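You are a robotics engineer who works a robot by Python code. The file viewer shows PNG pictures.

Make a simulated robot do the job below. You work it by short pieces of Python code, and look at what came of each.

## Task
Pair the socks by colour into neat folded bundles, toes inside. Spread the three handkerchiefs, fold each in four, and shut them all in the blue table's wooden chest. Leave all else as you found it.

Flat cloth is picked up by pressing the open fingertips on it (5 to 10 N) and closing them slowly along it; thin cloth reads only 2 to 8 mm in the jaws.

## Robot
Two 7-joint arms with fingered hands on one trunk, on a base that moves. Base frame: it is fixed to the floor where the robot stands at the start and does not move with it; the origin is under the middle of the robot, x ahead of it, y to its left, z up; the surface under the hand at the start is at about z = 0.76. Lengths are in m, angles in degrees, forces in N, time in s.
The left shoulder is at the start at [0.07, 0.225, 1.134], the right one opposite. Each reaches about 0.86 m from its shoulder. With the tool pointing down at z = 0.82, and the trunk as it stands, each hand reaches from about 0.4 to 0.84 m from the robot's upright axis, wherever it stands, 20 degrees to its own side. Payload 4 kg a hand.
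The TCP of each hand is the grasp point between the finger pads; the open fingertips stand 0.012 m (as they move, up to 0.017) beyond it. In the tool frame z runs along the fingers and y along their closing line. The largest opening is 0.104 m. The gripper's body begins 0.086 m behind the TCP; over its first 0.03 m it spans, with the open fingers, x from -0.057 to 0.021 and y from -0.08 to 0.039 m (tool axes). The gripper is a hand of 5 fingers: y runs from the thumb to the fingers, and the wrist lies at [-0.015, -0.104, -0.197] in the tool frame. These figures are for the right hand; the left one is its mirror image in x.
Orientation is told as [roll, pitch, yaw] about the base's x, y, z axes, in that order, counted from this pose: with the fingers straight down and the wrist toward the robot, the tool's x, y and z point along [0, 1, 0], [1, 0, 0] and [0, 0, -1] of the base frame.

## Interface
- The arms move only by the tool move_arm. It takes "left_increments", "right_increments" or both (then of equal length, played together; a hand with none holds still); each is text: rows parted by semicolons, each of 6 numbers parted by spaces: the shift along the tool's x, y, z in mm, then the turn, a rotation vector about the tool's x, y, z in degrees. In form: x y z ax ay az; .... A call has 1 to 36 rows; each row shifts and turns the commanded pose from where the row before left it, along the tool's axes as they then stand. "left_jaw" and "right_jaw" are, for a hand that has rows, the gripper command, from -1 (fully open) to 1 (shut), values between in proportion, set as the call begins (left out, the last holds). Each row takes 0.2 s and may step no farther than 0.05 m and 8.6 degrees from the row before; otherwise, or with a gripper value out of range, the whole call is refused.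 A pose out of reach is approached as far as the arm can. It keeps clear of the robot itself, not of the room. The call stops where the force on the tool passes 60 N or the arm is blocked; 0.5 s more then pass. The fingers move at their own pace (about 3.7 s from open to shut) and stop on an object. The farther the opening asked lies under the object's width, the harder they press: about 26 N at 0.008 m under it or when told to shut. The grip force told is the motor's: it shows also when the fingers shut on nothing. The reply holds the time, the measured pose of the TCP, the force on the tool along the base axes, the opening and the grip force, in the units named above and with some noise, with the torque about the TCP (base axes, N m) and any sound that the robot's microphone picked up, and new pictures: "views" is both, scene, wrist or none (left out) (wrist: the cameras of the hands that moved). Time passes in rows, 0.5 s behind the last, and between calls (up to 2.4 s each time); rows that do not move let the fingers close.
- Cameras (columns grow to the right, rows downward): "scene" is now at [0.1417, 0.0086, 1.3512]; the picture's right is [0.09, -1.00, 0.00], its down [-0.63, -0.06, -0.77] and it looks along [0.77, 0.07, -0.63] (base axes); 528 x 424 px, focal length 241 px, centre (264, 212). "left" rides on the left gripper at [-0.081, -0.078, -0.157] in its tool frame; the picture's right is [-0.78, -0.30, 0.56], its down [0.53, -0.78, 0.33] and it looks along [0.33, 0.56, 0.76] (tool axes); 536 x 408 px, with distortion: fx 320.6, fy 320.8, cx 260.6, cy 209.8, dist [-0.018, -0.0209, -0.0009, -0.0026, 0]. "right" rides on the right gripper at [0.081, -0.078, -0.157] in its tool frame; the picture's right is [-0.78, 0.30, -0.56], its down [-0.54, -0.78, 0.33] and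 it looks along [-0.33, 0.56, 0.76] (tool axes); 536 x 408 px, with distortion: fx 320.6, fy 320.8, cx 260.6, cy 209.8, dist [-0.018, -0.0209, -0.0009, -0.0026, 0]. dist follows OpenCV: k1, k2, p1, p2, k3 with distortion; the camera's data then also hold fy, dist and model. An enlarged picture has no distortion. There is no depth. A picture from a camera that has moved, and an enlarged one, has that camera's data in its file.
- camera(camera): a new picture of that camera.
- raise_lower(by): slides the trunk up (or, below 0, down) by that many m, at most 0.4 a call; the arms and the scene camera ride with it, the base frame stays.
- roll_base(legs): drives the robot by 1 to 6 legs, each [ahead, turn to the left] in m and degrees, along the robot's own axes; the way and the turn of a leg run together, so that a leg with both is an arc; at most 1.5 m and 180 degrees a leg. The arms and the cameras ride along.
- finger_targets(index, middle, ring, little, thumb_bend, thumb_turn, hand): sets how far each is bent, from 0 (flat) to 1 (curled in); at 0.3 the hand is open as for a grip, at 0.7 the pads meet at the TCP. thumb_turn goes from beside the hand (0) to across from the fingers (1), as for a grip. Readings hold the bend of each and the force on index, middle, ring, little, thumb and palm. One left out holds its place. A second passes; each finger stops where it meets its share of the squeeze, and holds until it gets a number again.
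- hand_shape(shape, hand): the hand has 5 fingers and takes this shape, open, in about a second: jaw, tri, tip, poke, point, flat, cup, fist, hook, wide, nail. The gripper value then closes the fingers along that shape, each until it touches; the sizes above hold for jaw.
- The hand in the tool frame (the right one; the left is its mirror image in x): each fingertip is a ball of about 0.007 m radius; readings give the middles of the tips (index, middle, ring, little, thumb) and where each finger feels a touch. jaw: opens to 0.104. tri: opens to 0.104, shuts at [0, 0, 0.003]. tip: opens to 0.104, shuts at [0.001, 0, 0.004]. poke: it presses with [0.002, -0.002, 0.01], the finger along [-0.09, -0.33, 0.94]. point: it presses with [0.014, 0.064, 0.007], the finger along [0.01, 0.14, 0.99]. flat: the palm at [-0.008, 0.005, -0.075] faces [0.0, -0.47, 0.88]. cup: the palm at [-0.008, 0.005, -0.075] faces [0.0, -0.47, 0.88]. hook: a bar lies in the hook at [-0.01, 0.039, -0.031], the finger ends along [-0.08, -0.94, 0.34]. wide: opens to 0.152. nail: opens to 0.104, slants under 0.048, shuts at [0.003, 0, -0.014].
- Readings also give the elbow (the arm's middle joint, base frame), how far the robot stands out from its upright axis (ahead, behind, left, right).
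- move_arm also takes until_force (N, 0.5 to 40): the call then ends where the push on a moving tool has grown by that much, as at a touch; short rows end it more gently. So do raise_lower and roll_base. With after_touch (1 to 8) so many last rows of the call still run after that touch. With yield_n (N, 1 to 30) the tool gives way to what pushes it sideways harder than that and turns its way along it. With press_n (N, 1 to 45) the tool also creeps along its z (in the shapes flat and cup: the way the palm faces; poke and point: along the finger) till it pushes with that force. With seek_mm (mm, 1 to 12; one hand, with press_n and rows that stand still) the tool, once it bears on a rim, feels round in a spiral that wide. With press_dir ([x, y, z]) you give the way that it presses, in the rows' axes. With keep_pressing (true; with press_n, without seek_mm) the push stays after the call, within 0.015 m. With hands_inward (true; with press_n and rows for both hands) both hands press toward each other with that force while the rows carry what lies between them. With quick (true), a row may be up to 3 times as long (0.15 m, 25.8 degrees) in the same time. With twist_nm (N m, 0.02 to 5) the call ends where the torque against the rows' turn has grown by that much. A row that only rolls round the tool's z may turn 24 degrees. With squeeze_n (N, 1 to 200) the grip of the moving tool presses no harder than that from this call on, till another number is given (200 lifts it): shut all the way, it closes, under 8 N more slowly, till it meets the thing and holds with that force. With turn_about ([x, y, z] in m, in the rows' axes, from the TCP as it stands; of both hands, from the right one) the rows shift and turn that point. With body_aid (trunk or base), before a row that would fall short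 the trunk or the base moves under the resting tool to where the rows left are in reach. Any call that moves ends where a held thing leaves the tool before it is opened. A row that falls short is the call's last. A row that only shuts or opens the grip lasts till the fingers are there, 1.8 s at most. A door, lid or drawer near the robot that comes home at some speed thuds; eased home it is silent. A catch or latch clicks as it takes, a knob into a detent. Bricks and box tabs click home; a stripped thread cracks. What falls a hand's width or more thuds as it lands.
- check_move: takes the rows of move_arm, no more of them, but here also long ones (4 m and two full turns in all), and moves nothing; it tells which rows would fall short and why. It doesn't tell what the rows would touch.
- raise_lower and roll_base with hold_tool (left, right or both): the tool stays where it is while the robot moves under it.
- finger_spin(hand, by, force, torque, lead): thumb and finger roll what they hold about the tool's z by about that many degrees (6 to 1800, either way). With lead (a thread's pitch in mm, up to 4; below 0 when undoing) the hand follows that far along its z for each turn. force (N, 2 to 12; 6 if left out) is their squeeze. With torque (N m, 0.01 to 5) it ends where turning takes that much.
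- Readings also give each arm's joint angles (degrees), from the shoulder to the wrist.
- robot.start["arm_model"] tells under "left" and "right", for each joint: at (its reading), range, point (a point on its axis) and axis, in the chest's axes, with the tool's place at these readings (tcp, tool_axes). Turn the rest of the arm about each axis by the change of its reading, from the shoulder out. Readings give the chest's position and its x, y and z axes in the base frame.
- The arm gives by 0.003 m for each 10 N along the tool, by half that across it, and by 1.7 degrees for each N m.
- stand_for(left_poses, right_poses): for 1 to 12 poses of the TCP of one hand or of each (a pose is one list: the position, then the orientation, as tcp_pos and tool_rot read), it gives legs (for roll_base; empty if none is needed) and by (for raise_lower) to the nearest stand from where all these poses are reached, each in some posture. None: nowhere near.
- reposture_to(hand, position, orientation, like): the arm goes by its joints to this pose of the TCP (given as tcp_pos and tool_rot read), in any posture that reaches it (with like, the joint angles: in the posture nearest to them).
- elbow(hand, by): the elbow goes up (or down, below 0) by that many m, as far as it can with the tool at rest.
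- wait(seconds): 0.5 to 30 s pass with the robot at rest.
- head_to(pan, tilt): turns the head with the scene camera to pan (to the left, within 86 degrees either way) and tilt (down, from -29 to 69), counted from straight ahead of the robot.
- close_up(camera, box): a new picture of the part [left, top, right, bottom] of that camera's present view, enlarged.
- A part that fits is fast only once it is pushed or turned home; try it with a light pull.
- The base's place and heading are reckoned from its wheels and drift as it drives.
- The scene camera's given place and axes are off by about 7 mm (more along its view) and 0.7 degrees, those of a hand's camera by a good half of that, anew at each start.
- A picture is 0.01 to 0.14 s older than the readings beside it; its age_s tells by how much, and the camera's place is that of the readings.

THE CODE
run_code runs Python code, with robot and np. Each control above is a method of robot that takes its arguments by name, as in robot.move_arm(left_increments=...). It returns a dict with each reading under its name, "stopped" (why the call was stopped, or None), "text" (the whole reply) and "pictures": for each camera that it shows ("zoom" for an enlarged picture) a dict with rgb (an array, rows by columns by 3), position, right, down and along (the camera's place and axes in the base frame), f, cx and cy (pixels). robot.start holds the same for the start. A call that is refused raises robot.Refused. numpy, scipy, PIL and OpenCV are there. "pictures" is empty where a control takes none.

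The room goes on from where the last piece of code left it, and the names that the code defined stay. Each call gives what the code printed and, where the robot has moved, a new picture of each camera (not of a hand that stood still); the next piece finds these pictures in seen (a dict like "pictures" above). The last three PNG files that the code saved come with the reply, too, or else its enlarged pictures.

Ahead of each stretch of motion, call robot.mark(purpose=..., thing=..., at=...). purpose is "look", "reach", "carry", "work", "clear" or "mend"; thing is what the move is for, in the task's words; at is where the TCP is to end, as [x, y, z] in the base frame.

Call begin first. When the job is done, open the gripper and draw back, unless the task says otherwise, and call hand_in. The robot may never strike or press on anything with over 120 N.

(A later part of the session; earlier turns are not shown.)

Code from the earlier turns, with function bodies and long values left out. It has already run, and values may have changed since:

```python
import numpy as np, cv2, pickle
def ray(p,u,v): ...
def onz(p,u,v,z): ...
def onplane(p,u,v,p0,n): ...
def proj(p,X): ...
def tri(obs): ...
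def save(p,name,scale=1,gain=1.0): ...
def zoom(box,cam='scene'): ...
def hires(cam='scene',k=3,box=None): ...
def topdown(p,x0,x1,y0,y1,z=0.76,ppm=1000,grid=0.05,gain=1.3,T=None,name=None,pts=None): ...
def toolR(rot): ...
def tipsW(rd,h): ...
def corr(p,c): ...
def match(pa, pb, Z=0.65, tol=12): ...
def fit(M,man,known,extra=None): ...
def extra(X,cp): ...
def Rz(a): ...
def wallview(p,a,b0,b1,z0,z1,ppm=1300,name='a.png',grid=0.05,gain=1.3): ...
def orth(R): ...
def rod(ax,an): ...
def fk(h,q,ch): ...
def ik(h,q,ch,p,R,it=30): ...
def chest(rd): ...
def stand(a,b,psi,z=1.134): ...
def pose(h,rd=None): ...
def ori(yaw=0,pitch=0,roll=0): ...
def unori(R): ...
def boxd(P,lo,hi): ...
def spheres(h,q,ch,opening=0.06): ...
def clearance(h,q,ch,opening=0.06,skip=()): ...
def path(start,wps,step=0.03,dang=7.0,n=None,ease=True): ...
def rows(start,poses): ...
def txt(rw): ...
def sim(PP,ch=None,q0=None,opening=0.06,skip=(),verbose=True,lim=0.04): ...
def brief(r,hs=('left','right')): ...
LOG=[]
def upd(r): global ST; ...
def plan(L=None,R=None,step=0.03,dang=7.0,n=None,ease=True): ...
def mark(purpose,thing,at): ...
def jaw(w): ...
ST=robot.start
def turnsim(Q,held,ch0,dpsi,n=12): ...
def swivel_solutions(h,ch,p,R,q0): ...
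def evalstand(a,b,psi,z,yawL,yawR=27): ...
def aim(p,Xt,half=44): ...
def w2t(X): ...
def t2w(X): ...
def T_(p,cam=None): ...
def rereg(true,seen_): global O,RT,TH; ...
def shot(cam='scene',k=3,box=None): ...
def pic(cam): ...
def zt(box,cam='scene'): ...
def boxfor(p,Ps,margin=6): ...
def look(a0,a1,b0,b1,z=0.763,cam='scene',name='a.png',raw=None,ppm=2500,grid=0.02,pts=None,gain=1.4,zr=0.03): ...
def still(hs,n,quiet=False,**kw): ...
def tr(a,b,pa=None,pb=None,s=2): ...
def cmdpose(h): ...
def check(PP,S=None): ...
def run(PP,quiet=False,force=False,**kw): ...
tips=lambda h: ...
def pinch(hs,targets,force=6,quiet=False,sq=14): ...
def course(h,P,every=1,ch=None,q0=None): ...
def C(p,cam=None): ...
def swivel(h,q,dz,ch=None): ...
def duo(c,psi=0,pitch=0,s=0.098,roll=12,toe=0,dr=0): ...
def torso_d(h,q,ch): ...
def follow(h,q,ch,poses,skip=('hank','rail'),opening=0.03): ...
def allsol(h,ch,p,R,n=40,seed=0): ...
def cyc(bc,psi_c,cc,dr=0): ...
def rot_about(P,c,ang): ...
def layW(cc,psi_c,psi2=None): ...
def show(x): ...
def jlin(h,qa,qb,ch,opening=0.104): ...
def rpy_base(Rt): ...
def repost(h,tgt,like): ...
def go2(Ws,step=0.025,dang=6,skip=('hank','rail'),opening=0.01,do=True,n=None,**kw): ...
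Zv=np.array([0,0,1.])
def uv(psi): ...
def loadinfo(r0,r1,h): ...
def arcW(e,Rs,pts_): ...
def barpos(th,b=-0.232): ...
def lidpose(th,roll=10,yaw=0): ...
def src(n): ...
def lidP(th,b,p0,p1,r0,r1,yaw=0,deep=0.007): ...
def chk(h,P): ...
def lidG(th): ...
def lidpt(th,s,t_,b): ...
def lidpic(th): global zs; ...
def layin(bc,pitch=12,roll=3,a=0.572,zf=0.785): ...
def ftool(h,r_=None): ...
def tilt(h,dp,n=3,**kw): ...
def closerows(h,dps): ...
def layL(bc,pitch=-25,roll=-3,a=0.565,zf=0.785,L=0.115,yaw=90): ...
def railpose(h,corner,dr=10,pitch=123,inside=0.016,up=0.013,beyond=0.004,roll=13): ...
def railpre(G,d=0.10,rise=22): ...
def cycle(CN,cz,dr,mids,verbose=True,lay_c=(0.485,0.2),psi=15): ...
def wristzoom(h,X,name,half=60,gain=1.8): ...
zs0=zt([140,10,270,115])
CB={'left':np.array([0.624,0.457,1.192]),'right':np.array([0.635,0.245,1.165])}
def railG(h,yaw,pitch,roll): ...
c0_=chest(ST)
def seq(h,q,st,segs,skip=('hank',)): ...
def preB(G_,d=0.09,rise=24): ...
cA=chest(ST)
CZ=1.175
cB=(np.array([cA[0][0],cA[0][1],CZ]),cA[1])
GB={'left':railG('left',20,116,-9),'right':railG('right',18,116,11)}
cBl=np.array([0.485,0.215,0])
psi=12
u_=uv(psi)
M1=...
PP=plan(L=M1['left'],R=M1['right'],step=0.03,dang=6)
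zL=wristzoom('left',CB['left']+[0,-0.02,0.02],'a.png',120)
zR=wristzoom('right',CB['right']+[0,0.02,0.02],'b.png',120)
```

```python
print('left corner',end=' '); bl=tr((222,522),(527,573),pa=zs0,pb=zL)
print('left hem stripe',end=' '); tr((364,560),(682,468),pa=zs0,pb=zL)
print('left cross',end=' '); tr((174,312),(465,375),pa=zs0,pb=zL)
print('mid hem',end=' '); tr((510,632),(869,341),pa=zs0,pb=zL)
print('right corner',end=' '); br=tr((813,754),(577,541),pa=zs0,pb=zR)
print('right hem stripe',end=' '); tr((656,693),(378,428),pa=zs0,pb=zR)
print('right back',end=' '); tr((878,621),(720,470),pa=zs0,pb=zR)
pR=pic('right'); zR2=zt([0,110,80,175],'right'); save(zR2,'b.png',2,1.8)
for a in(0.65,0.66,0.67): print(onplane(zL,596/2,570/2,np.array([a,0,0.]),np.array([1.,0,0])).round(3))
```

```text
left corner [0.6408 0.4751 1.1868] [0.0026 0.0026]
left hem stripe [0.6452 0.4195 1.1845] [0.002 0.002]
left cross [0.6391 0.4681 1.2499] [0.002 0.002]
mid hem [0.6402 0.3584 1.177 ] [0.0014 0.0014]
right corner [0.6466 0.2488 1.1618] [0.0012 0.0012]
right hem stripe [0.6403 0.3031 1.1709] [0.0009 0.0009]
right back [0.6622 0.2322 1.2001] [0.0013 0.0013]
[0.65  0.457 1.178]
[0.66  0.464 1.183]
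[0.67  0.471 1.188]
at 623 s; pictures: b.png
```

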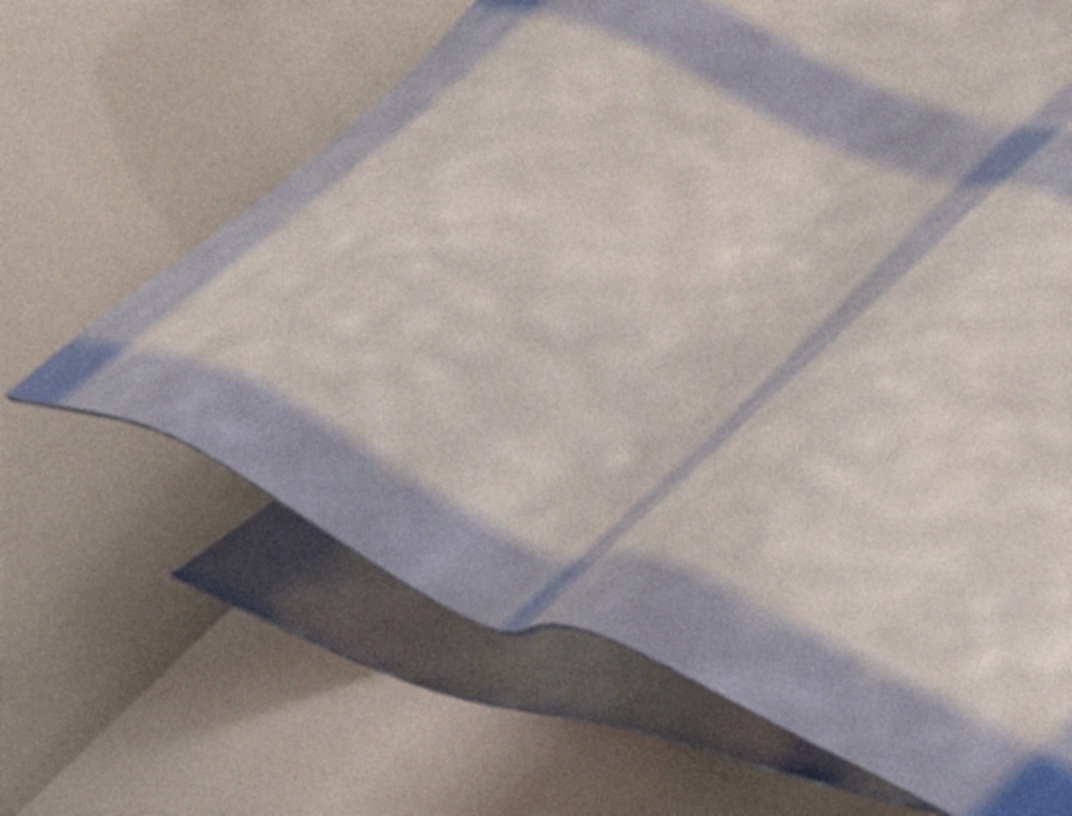

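```python
print(tr((527,573),(7,398),pa=zL,pb=zR2)); print(tr((596,570),(172,574),pa=zL,pb=zR2)); print(tr((222,522),(7,398),pa=zs0,pb=zR2))
CB={'left':np.array([0.640,0.474,1.186]),'right':np.array([0.643,0.249,1.162])}
c0_=chest(ST)
for cz in(1.19,1.165,1.14):
    chx=(np.array([c0_[0][0],c0_[0][1],cz]),c0_[1])
    for h,opts in[('left',[(24,116,-8),(28,115,-3),(30,115,3)]),('right',[(20,116,11),(24,115,14)])]:
        for o in opts:
            G_=railG(h,*o); q,e=ik(h,np.radians(ST[h+'_joint angles']),chx,*pose(h),100)
            x=follow(h,q,chx,path(pose(h),[preB(G_),G_],0.03,6),skip=('hank',),opening=0.04)
            print(cz,h,o,show(x))
```

```text
[0.6303 0.4637 1.1785] [0.0007 0.0007]
[0.6303 0.4637 1.1785]
[0.6447 0.4531 1.1743] [0.0008 0.0008]
[0.6447 0.4531 1.1743]
[0.6432 0.4809 1.1853] [0.0005 0.0005]
[0.6432 0.4809 1.1853]
1.19 left (24, 116, -8) ({'err': 0.0093, 'margin': 12, 'jm': (4, 8), 'cl': (0.036, 'rail', 'tip', 8), 'torso': 0.163}, array([ 70.,  13., -44.,  14.,  37.,  73.,  13.]))
1.19 left (28, 115, -3) ({'err': 0.0002, 'margin': 14, 'jm': (4, 8), 'cl': (0.037, 'rail', 'tip', 8), 'torso': 0.159}, array([ 69.,  11., -40.,  16.,  39.,  71.,   2.]))
1.19 left (30, 115, 3) ({'err': 0.0001, 'margin': 19, 'jm': (4, 9), 'cl': (0.037, 'rail', 'tip', 9), 'torso': 0.156}, array([ 66.,  10., -35.,  21.,  41.,  69.,  -9.]))
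1.19 right (20, 116, 11) ({'err': 0.0002, 'margin': 9, 'jm': (2, 8), 'cl': (0.032, 'cfront', 'upper', 0), 'torso': 0.101}, array([  67.,  -14.,  -76.,   27., -105.,  -77.,  141.]))
1.19 right (24, 115, 14) ({'err': 0.0001, 'margin': 14, 'jm': (2, 8), 'cl': (0.032, 'cfront', 'upper', 0), 'torso': 0.112}, array([  67.,   -9.,  -77.,   34., -105.,  -73.,  145.]))
1.165 left (24, 116, -8) ({'err': 0.0038, 'margin': 9, 'jm': (4, 8), 'cl': (0.036, 'rail', 'tip', 8), 'torso': 0.163}, array([ 73.,  12., -45.,  11.,  37.,  73.,  14.]))
1.165 left (28, 115, -3) ({'err': 0.0002, 'margin': 23, 'jm': (4, 8), 'cl': (0.037, 'rail', 'tip', 8), 'torso': 0.164}, array([ 68.,  14., -40.,  25.,  40.,  65.,  -1.]))
1.165 left (30, 115, 3) ({'err': 0.0002, 'margin': 26, 'jm': (4, 9), 'cl': (0.037, 'rail', 'tip', 9), 'torso': 0.159}, array([ 66.,  12., -35.,  28.,  43.,  64., -12.]))
1.165 right (20, 116, 11) ({'err': 0.0001, 'margin': 12, 'jm': (2, 8), 'cl': (0.013, 'cfront', 'upper', 0), 'torso': 0.108}, array([  68.,  -11.,  -75.,   33., -103.,  -74.,  137.]))
1.165 right (24, 115, 14) ({'err': 0.0001, 'margin': 16, 'jm': (2, 8), 'cl': (0.013, 'cfront', 'upper', 0), 'torso': 0.118}, array([  68.,   -7.,  -76.,   39., -104.,  -70.,  142.]))
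1.14 left (24, 116, -8) ({'err': 0.0001, 'margin': 12, 'jm': (4, 8), 'cl': (0.037, 'rail', 'tip', 8), 'torso': 0.165}, array([ 75.,  13., -46.,  14.,  38.,  70.,  14.]))
1.14 left (28, 115, -3) ({'err': 0.0002, 'margin': 28, 'jm': (4, 8), 'cl': (0.037, 'rail', 'tip', 8), 'torso': 0.167}, array([ 68.,  16., -40.,  30.,  42.,  61.,  -3.]))
1.14 left (30, 115, 3) ({'err': 0.0002, 'margin': 31, 'jm': (4, 9), 'cl': (0.037, 'rail', 'tip', 9), 'torso': 0.162}, array([ 66.,  13., -34.,  33.,  44.,  60., -14.]))
1.14 right (20, 116, 11) ({'err': 0.0001, 'margin': 13, 'jm': (2, 8), 'cl': (-0.003, 'cfront', 'upper', 0), 'torso': 0.113}, array([  69.,  -10.,  -73.,   38., -102.,  -71.,  134.]))
1.14 right (24, 115, 14) ({'err': 0.0001, 'margin': 17, 'jm': (2, 8), 'cl': (-0.004, 'cfront', 'upper', 0), 'torso': 0.122}, array([  70.,   -6.,  -75.,   42., -103.,  -68.,  139.]))
at 623 s; pictures: none, as the robot has not moved
```

```python
CB={'left':np.array([0.635,0.469,1.182]),'right':np.array([0.642,0.247,1.161])}
GB={'left':railG('left',27,115,-4),'right':railG('right',23,115,13)}
cB=(np.array([c0_[0][0],c0_[0][1],1.165]),c0_[1])
for d in(0.09,0.11):
  for h in GB:
    pre=preB(GB[h],d,20); print(h,pre[0].round(3))
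    q=np.radians(ST[h+'_joint angles'])
    x=follow(h,q,c0_,path(pose(h),[pre],0.03,6),skip=(),opening=0.04); print('  ',show(x)); q=x['Q'][-1]
    for z in np.linspace(1.275,1.165,8): q,e=ik(h,q,(np.array([c0_[0][0],c0_[0][1],z]),c0_[1]),*pre,60)
    x=follow(h,q,cB,path(pre,[pre,GB[h]] if False else [GB[h]],0.015,6),skip=('hank',),opening=0.04); print('  ',show(x))
```

```text
left [0.556 0.431 1.165]
   ({'err': 0.0001, 'margin': 42, 'jm': (6, 5), 'cl': (0.048, 'hank', 'tip', 5), 'torso': 0.159}, array([ 44.,  22., -37.,  46.,  41.,  73.,  -4.]))
   ({'err': 0.0001, 'margin': 27, 'jm': (4, 7), 'cl': (0.041, 'rail', 'tip', 7), 'torso': 0.165}, array([ 65.,  16., -39.,  29.,  40.,  64.,  -0.]))
right [0.563 0.241 1.144]
   ({'err': 0.0001, 'margin': 15, 'jm': (2, 5), 'cl': (0.051, 'hank', 'tip', 5), 'torso': 0.1}, array([  53.,   -8.,  -82.,   41., -109.,  -85.,  136.]))
   ({'err': 0.0001, 'margin': 16, 'jm': (2, 7), 'cl': (0.056, 'cleft', 'fore', 0), 'torso': 0.117}, array([  68.,   -7.,  -76.,   39., -103.,  -71.,  139.]))
left [0.538 0.426 1.158]
   ({'err': 0.0, 'margin': 43, 'jm': (6, 5), 'cl': (0.067, 'hank', 'tip', 5), 'torso': 0.159}, array([ 40.,  25., -36.,  52.,  41.,  72.,  -6.]))
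   ({'err': 0.0001, 'margin': 27, 'jm': (4, 8), 'cl': (0.041, 'rail', 'tip', 8), 'torso': 0.165}, array([ 65.,  16., -39.,  29.,  40.,  64.,  -0.]))
right [0.545 0.236 1.137]
   ({'err': 0.0001, 'margin': 16, 'jm': (2, 5), 'cl': (0.069, 'hank', 'tip', 5), 'torso': 0.101}, array([  51.,   -7.,  -83.,   46., -109.,  -85.,  132.]))
   ({'err': 0.0001, 'margin': 16, 'jm': (2, 8), 'cl': (0.051, 'cleft', 'fore', 0), 'torso': 0.117}, array([  68.,   -7.,  -76.,   39., -103.,  -71.,  139.]))
at 623 s; pictures: none, as the robot has not moved
```

```python
zL1=zL; zR1=zR
PP=plan(L=[preB(GB['left'],0.085,21)],R=[preB(GB['right'],0.085,21)],step=0.022,dang=5)
sim(PP,opening=0.038)
r=run(PP,quiet=True)
r=upd(robot.raise_lower(by=-0.105,hold_tool='both')); brief(r); print(r['chest position'])
zL=wristzoom('left',CB['left']+[0,-0.01,0.02],'a.png',110); zR=wristzoom('right',CB['right']+[0,0.01,0.02],'b.png',110)
zs=zt([120,0,280,135]); save(zs,'c.png',2,1.6)
```

```text
left n 7 err 0.0001 q [ 45.  22. -37.  43.  40.  74.  -4.] elbow [0.152 0.282 1.066] max b 0.303 {}
right n 7 err 0.0001 q [  53.   -9.  -82.   39. -108.  -85.  137.] elbow [ 0.402 -0.141  1.084] max b -0.141 {}
between arms (np.float64(0.043), 'cam', 'cam', 6)
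t 627.5 stopped None {}
  left [0.5617 0.4332 1.1662] [-152.5   64.6  175.6] F [-2.7, -3.1, -0.8] w 0.0388 g 0.1 [0.0, 0.1, 0.1, 0.0, 0.0, 0.0] elb [0.134 0.308 0.979] q [46.0, 27.3, -33.7, 61.7, 44.7, 57.8, -10.4]
  right [0.5686 0.2428 1.1453] [-156.3   65.  -167.8] F [-0.9, -0.9, 0.5] w 0.0365 g 0.1 [0.0, 0.1, 0.0, 0.1, 0.0, 0.0] elb [ 0.448 -0.166  1.017] q [61.1, -1.1, -81.5, 60.5, -99.2, -76.1, 123.8]
[0.0899, -0.1324, 1.1737]
at 628 s; pictures: scene, right, left, a.png, b.png, c.png
```

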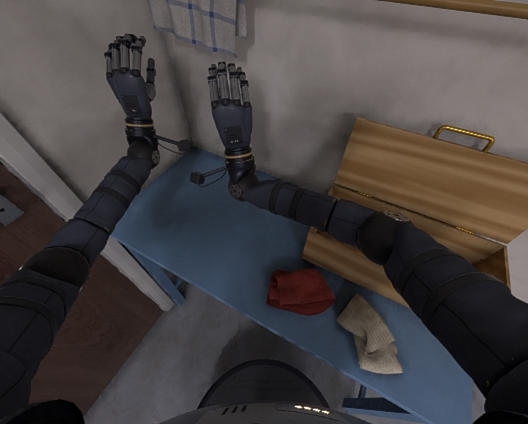

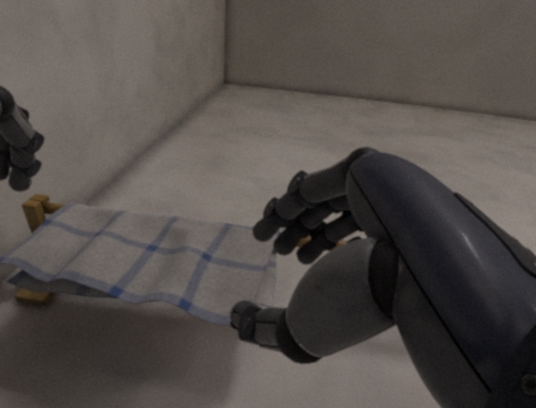

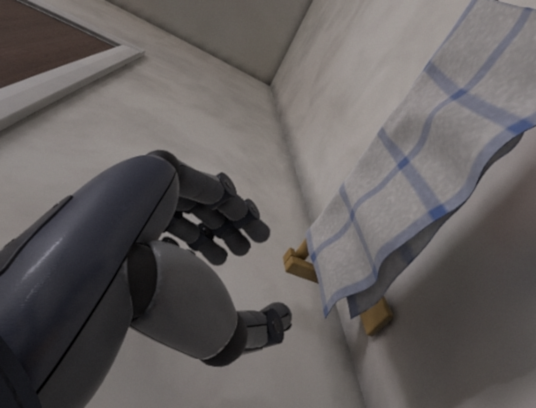

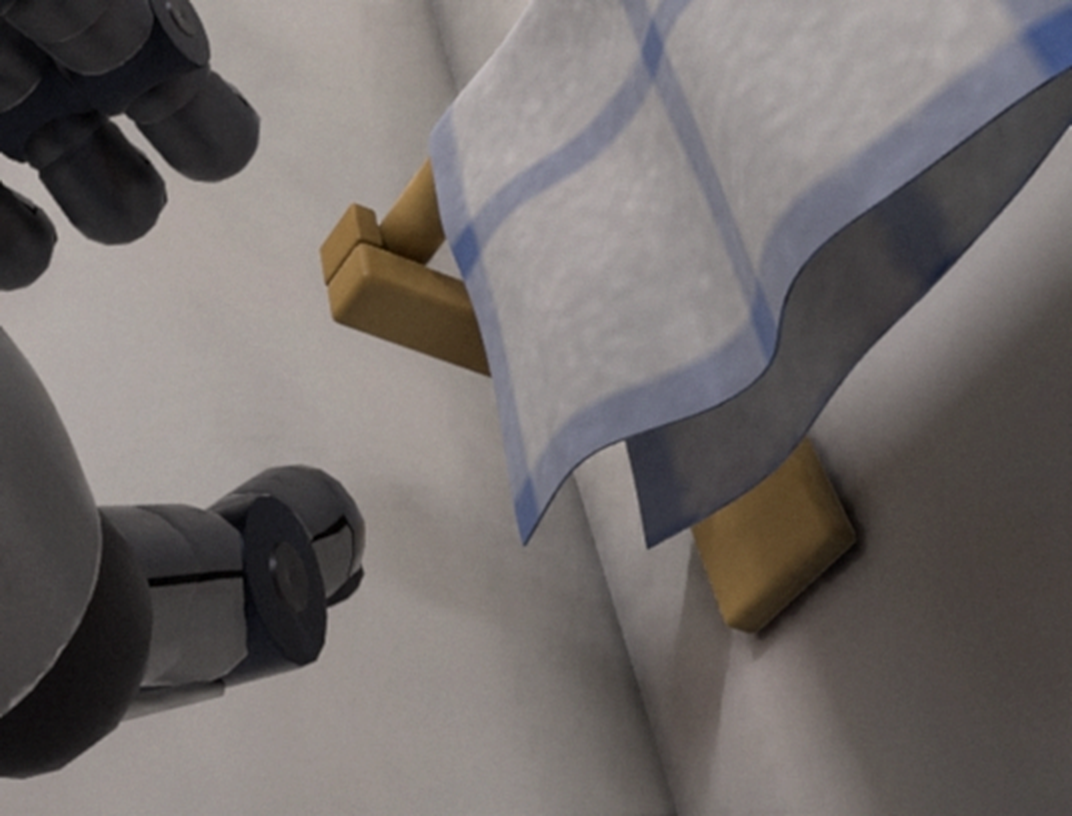

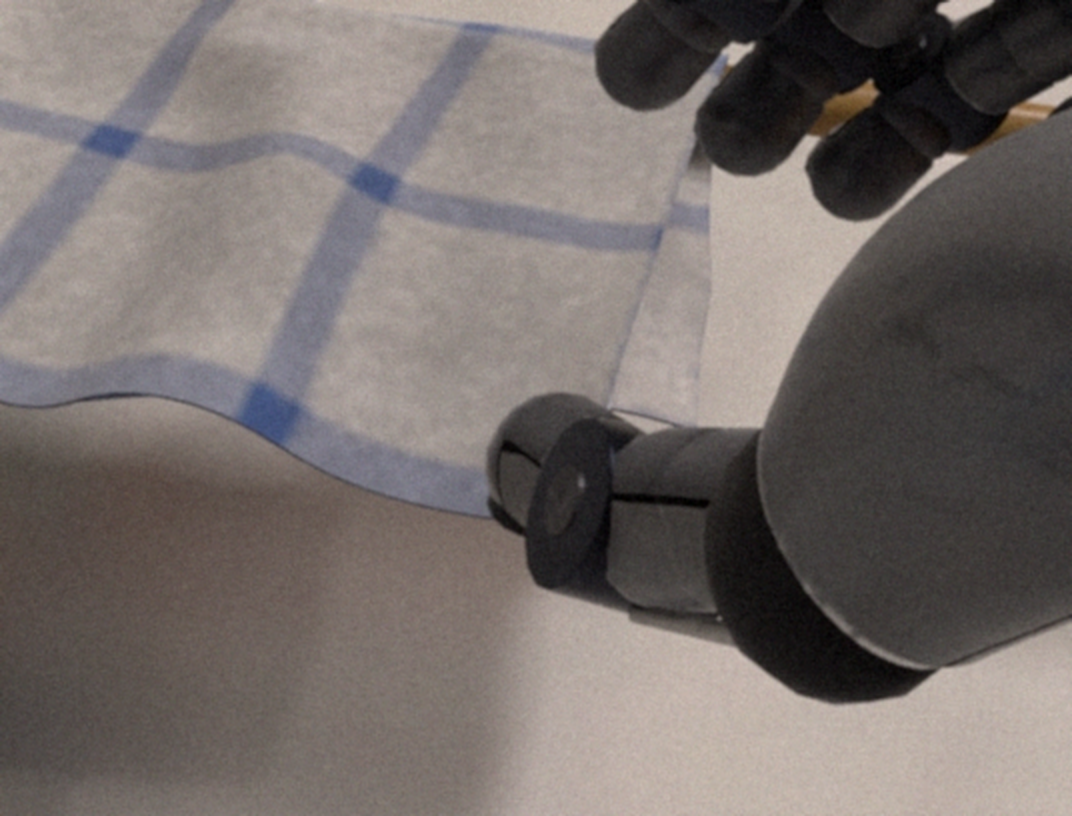

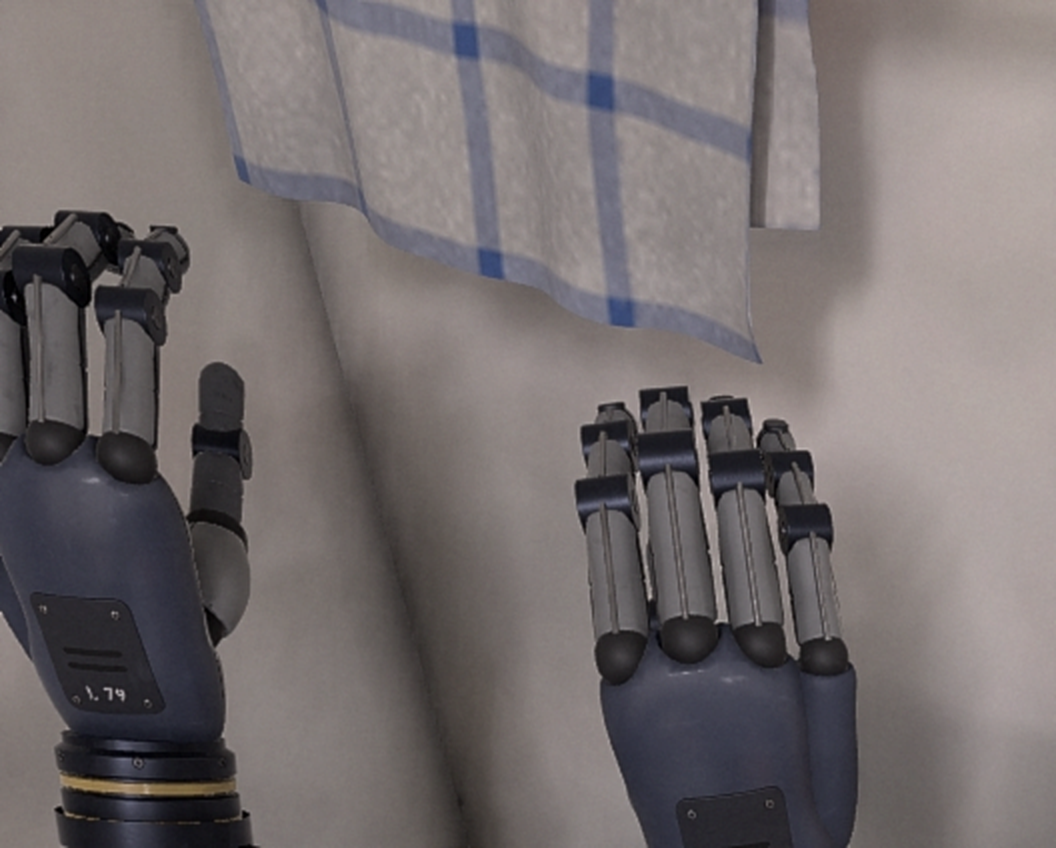

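```python
def tm(nm,obs):
    x,e=tri([(p,u/2,v/2) for p,(u,v) in obs]); print(nm,x.round(4),np.round(e,4)); return x
tm('L corner LL',[(zL1,(527,573)),(zL,(524,546))]); tm('L corner L+scene',[(zs,(240,181)),(zL,(524,546))]); tm('L corner all',[(zs,(240,181)),(zs0,(222,522)),(zL1,(527,573)),(zL,(524,546)),(zR2,(7,398))])
tm('L hem LL',[(zL1,(578,527)),(zL,(600,447))])
tm('L back LL',[(zL1,(596,570)),(zL,(647,548))]); tm('L back L+R',[(zR2,(172,574)),(zL,(647,548))])
tm('L stripe',[(zs,(364,212)),(zL1,(682,468)),(zL,(766,345))])
tm('R stripe',[(zs,(622,312)),(zR1,(378,428)),(zR,(268,413))]); tm('R stripe RR',[(zR1,(378,428)),(zR,(268,413))])
tm('R corner',[(zs,(762,362)),(zs0,(813,754)),(zR1,(577,541))])
pR=pic('right'); zR3=zt([0,230,80,295],'right'); save(zR3,'b.png',2,1.8)
```

```text
L corner LL [0.6353 0.4687 1.1818] [0.0009 0.0009]
L corner L+scene [0.6401 0.476  1.1876] [0.0008 0.0008]
L corner all [0.6408 0.4761 1.1864] [0.0016 0.0019 0.0033 0.0013 0.0028]
L hem LL [0.6334 0.4459 1.182 ] [0.0003 0.0003]
L back LL [0.6491 0.4572 1.1773] [0.0008 0.0008]
L back L+R [0.6468 0.4557 1.1748] [0.0003 0.0003]
L stripe [0.6449 0.4195 1.184 ] [0.0016 0.002  0.0005]
R stripe [0.6408 0.302  1.1713] [0.0018 0.0006 0.0019]
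R stripe RR [0.6376 0.2995 1.1685] [0.0007 0.0007]
R corner [0.647  0.2494 1.1624] [0.0012 0.0011 0.0016]
at 628 s; pictures: b.png
```

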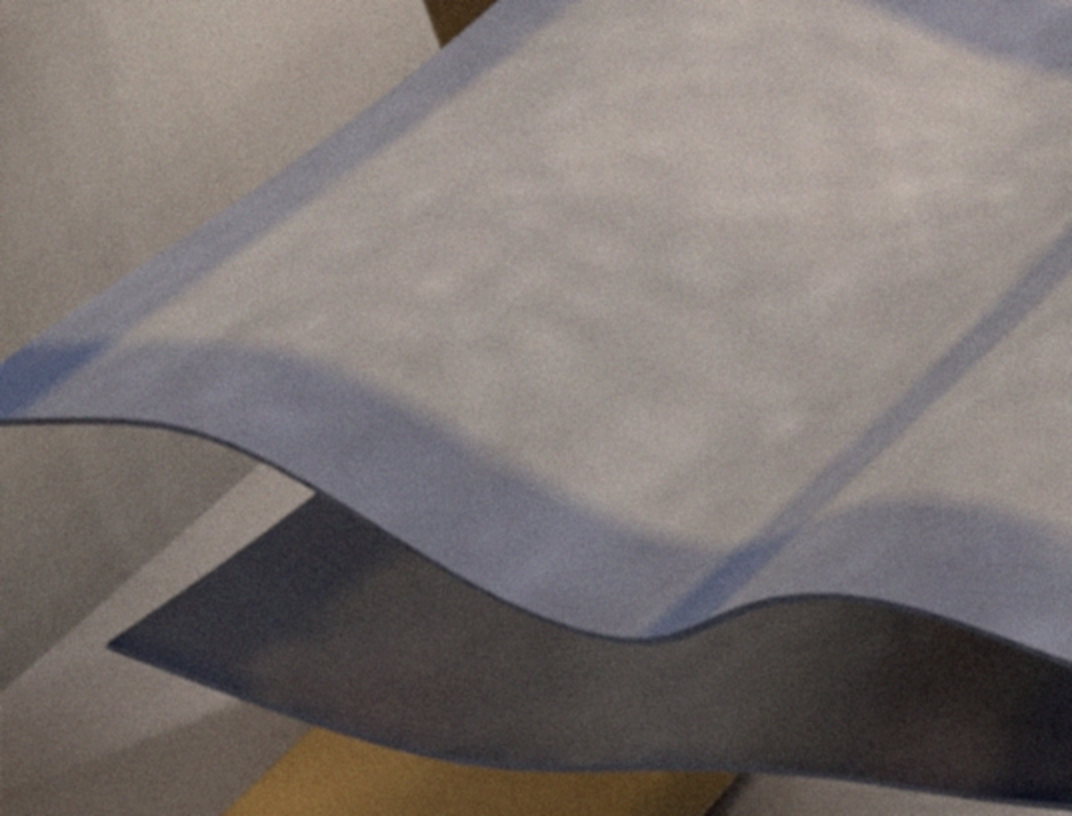

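```python
GB={'left':(np.array([0.6335,0.455,1.197]),ori(24,116,-3)),'right':(np.array([0.642,0.264,1.178]),ori(21,117,12))}
PP=plan(L=[preB(GB['left'],0.04,28),GB['left']],R=[preB(GB['right'],0.04,28),GB['right']],step=0.014)
sim(PP,opening=0.038,skip=('hank',))
r=run(PP,left_jaw=jaw(0.037),right_jaw=jaw(0.04))
zL2=wristzoom('left',GB['left'][0],'a.png',90); zR2b=wristzoom('right',GB['right'][0],'b.png',90)
pR=pic('right'); u,v=proj(pR,GB['left'][0]); print(u,v)
```

```text
left n 7 err 0.0001 q [ 66.  15. -40.  25.  39.  68.   4.] elbow [0.232 0.281 1.058] max b 0.307 {}
right n 7 err 0.0002 q [  69.  -11.  -80.   33. -100.  -76.  139.] elbow [ 0.432 -0.113  1.061] max b -0.113 {}
between arms (np.float64(0.034), 'cam', 'cam', 6)
t 629.3 stopped None {}
  left [0.6339 0.4551 1.1963] [-156.1   64.3  177. ] F [-2.5, -3.1, 0.0] w 0.0376 g 0.2 [0.0, 0.1, 0.0, 0.0, 0.0, 0.0] elb [0.23  0.283 1.053] q [65.8, 15.5, -39.7, 26.8, 38.8, 66.6, 3.9]
  right [0.6418 0.265  1.1782] [-158.9   63.1 -167.9] F [-2.2, -1.5, -0.6] w 0.0384 g 0.2 [0.0, 0.1, 0.0, 0.1, 0.1, 0.0] elb [ 0.436 -0.114  1.064] q [70.2, -10.1, -83.8, 34.0, -95.7, -77.0, 138.4]
-21.656699574391098 190.67998519356343
at 629 s; pictures: scene, right, left, a.png, b.png
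```

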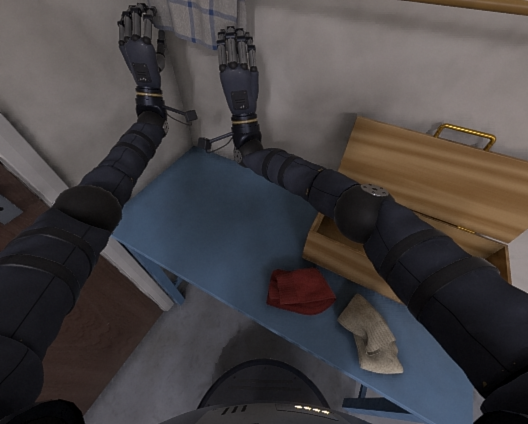

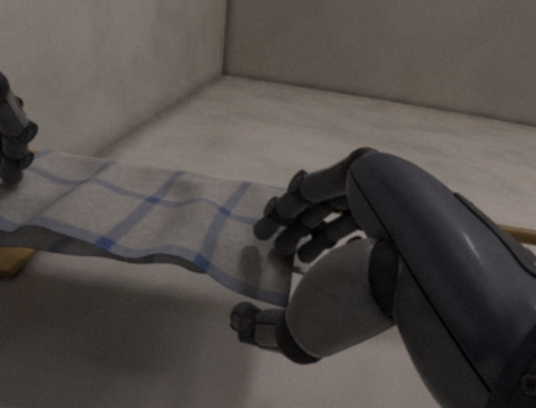

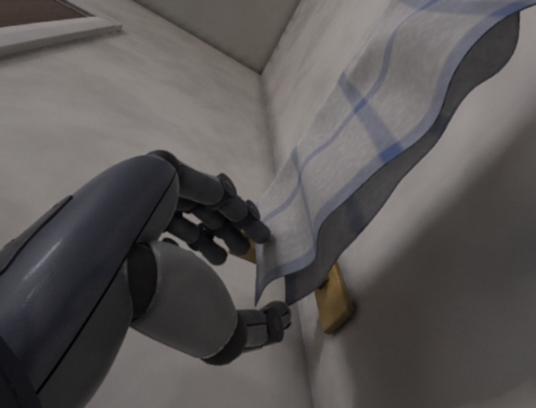

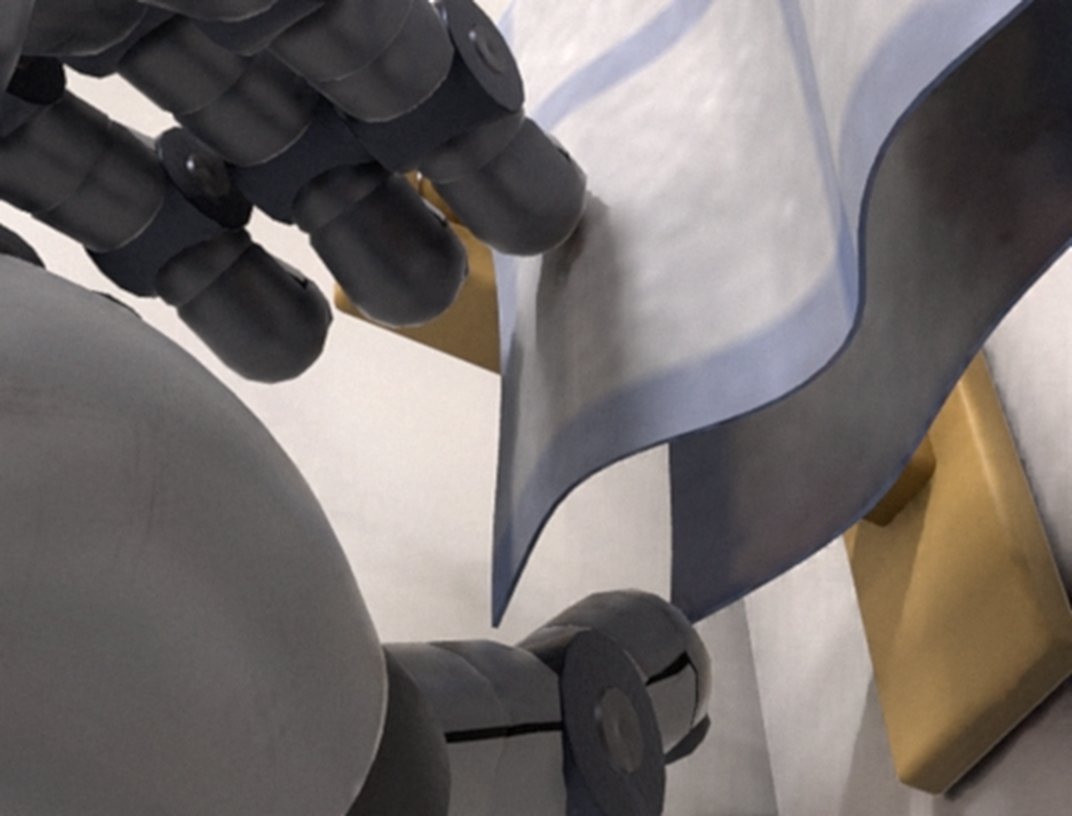

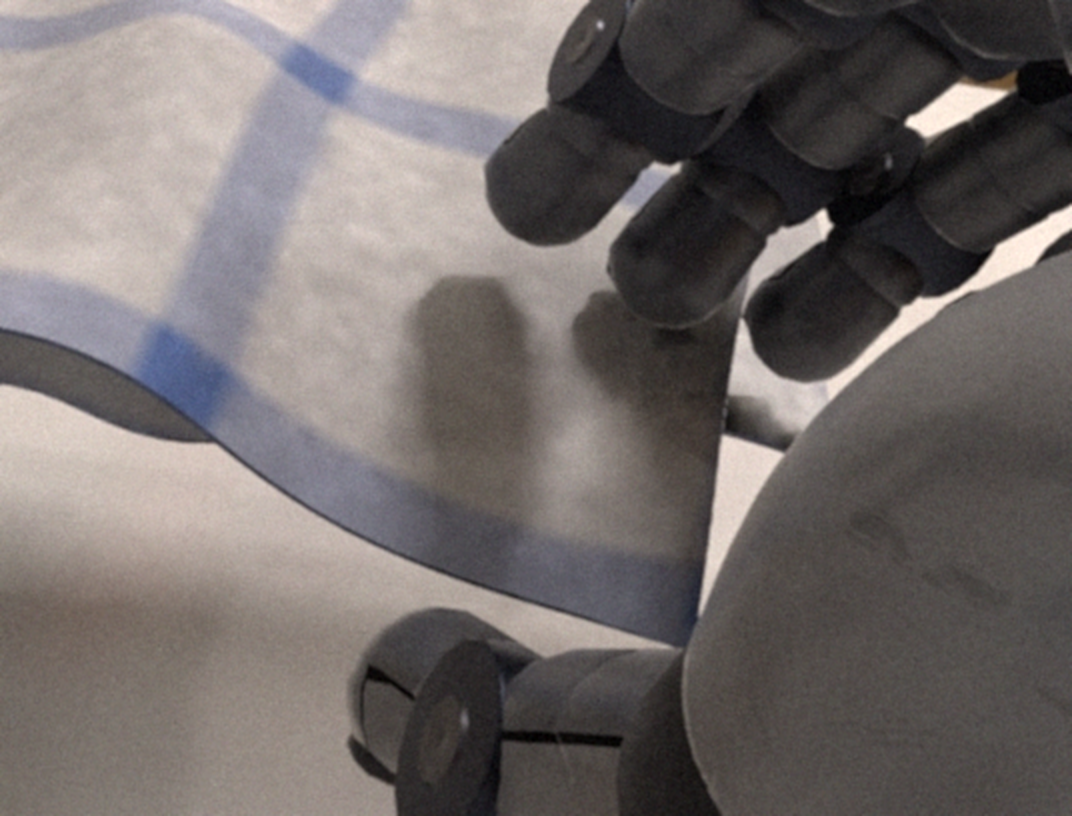

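```python
s_=tm('R stripe',[(zR1,(378,428)),(zR,(268,413)),(zR2b,(186,378))])
c_=tm('R corner',[(zR1,(577,541)),(zR2b,(692,648))])
tm('L corner',[(zL1,(527,573)),(zL,(524,546)),(zL2,(495,627))])
print(np.round(tips('right'),4)); print(np.round(tips('left'),4))
for a in(0.638,0.642,0.646,0.65): print(onplane(zR2b,520/2,600/2,np.array([a,0,0.]),np.array([1.,0,0])).round(4))
```

```text
R stripe [0.6359 0.2982 1.1672] [0.001  0.0009 0.0009]
R corner [0.6503 0.2472 1.1606] [0.0027 0.0027]
L corner [0.6362 0.4696 1.1824] [0.001  0.0009 0.0003]
[[0.6306 0.2684 1.2039]
 [0.6391 0.2527 1.2054]
 [0.6444 0.2367 1.206 ]
 [0.6426 0.2175 1.2024]
 [0.6556 0.2708 1.1544]]
[[0.6298 0.4459 1.2204]
 [0.6231 0.4618 1.2214]
 [0.6132 0.4766 1.222 ]
 [0.5966 0.4863 1.2165]
 [0.6473 0.4609 1.1749]]
[0.638  0.2631 1.148 ]
[0.642  0.263  1.1519]
[0.646  0.2628 1.1558]
[0.65   0.2627 1.1596]
at 629 s; pictures: none, as the robot has not moved
```

```python
p_,R_=cmdpose('right')
run({'right':[(p_+[0.004,-0.0005,-0.0003],R_),(p_+[0.007,-0.001,-0.0005],R_)]},quiet=True)
r=still(['left','right'],1,left_jaw=1,right_jaw=1,squeeze_n=10)
zL=wristzoom('left',pose('left')[0],'a.png',90); zR=wristzoom('right',pose('right')[0],'b.png',90)
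```

```text
t 633.5 stopped None {'left_mean force': [-2.54, -3.3, -0.67], 'right_mean force': [-0.78, -0.44, 0.84]}
  left [0.6338 0.4552 1.1962] [-156.    64.4  177. ] F [-2.6, -3.5, -0.7] w 0.0 g 9.9 [0.0, 0.1, 0.1, 0.0, 0.0, 0.0] elb [0.229 0.284 1.053] q [65.8, 15.5, -39.6, 27.0, 38.9, 66.5, 3.7]
  right [0.6488 0.2637 1.1771] [-158.9   63.2 -167.9] F [-0.7, -0.3, 0.8] w 0.0 g 9.8 [0.0, 0.1, 0.1, 0.1, 0.1, 0.1] elb [ 0.434 -0.111  1.065] q [70.4, -10.8, -83.9, 31.5, -95.9, -77.1, 140.2]
at 635 s; pictures: scene, right, left, a.png, b.png
```

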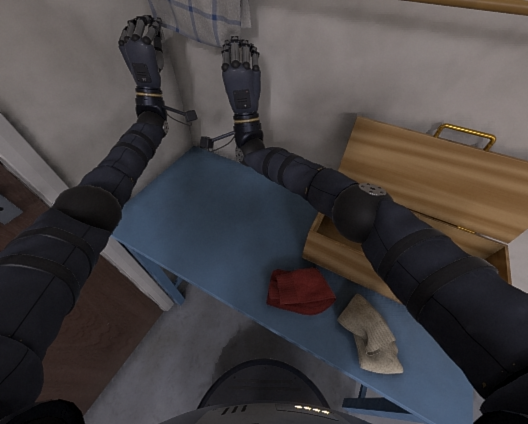

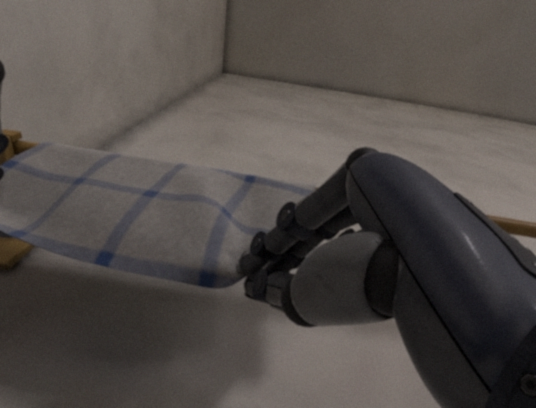

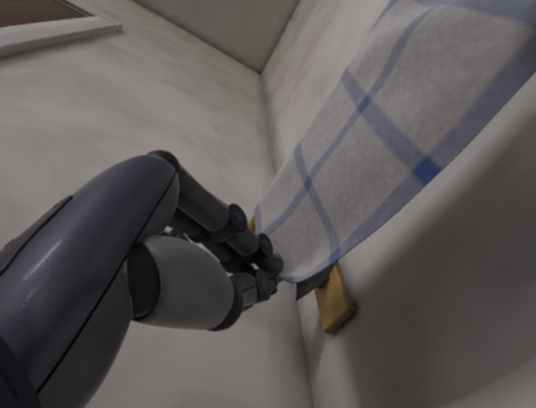

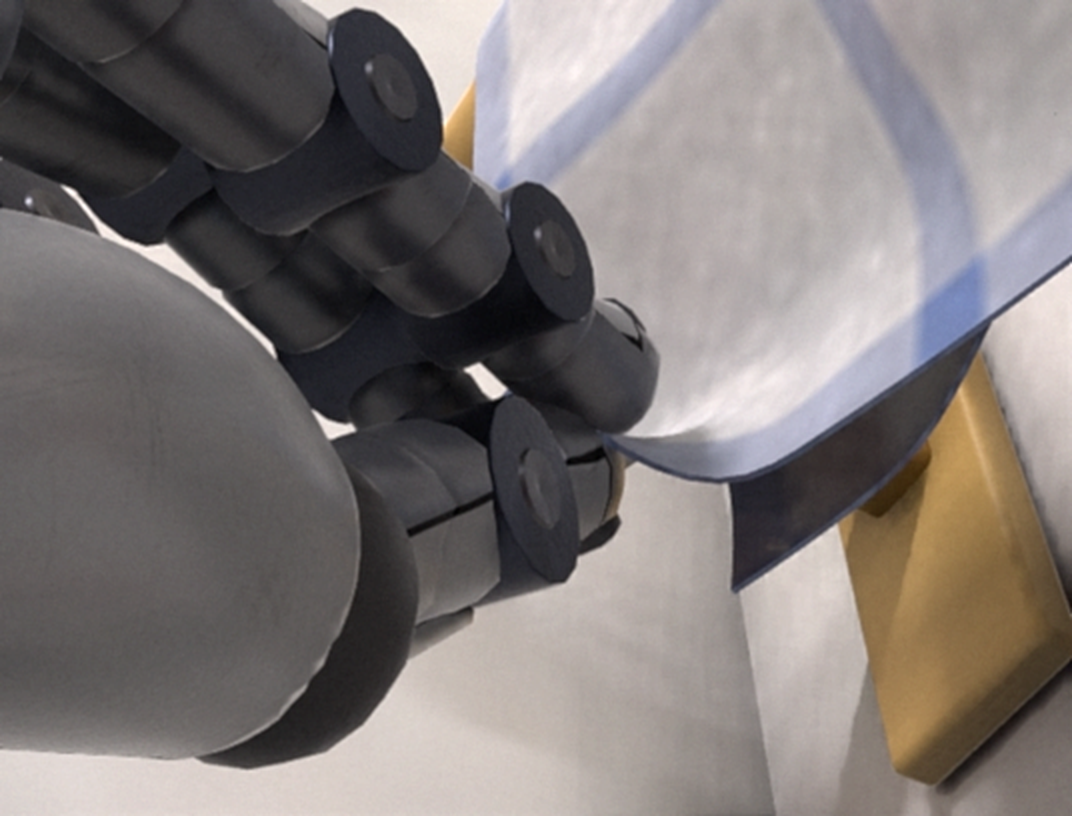

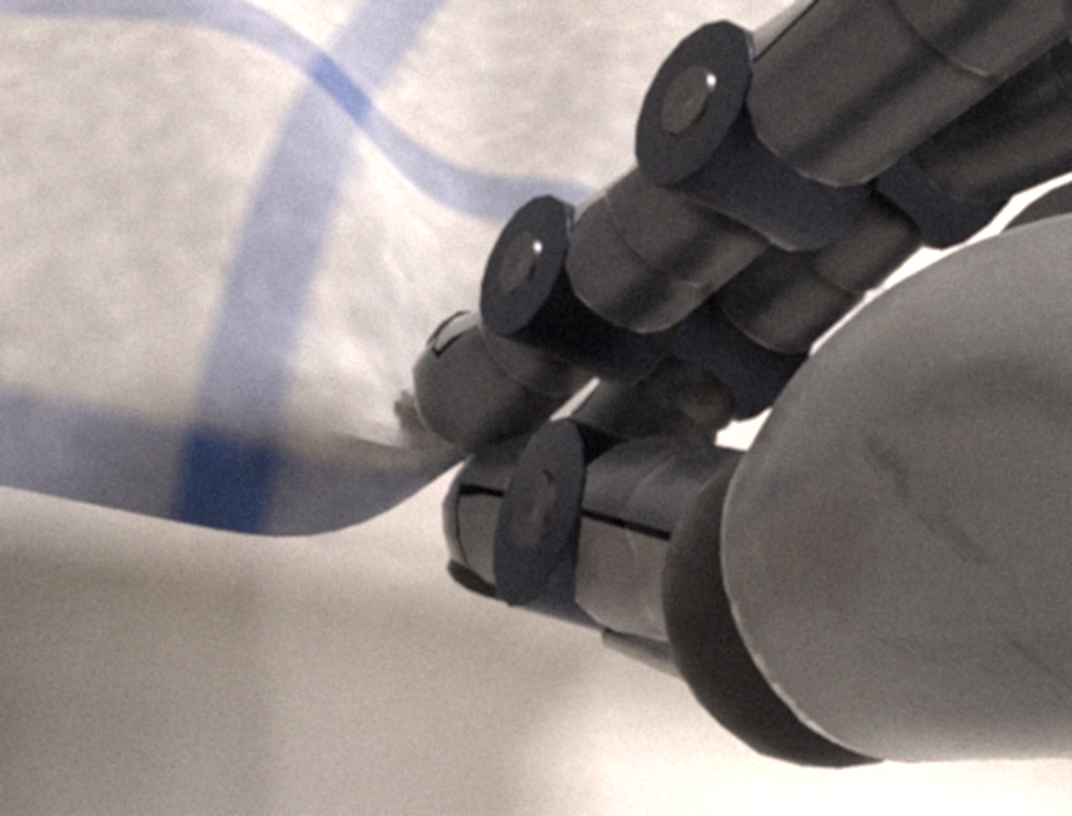

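```python
print(ST['left_fingertips'],ST['right_fingertips'],ST['left_bend'],ST['right_bend'])
for r_ in LOG:
    if abs(r_['clock']-525.6)<0.11: print(r_['left_fingertips'],r_['right_fingertips'],r_['left_bend'],r_['right_bend'])
z1=zt([235,245,325,313],'left'); save(z1,'a.png',2,2.2)
z2=zt([210,245,300,313],'right'); save(z2,'b.png',2,2.2)
zs=zt([115,0,275,75]); save(zs,'c.png',2,1.6)
```

```text
[[-0.0055, 0.001, 0.0038], [0.0095, -0.0007, 0.0037], [0.0276, -0.0001, -0.0002], [0.0426, 0.0026, -0.0125], [0.0014, -0.006, 0.0032]] [[0.0074, 0.0005, 0.0041], [-0.0104, 0.0034, 0.0047], [-0.0278, -0.0007, 0.0005], [-0.0426, 0.0021, -0.0117], [-0.002, -0.0082, 0.0043]] [0.71, 0.71, 0.72, 0.72, 0.7, 1.0] [0.7, 0.71, 0.72, 0.72, 0.7, 1.0]
[[-0.0062, 0.0059, 0.0057], [0.0102, 0.0001, 0.0048], [0.0274, 0.0001, 0.0009], [0.0428, 0.0017, -0.0116], [-0.0011, -0.0054, 0.004]] [[0.0055, 0.0051, 0.0051], [-0.0118, 0.0027, 0.0032], [-0.0264, 0.0, -0.0007], [-0.043, 0.0029, -0.0116], [-0.0009, -0.008, 0.0042]] [0.67, 0.71, 0.72, 0.72, 0.7, 1.0] [0.67, 0.71, 0.72, 0.72, 0.7, 1.0]
at 635 s; pictures: a.png, b.png, c.png
```

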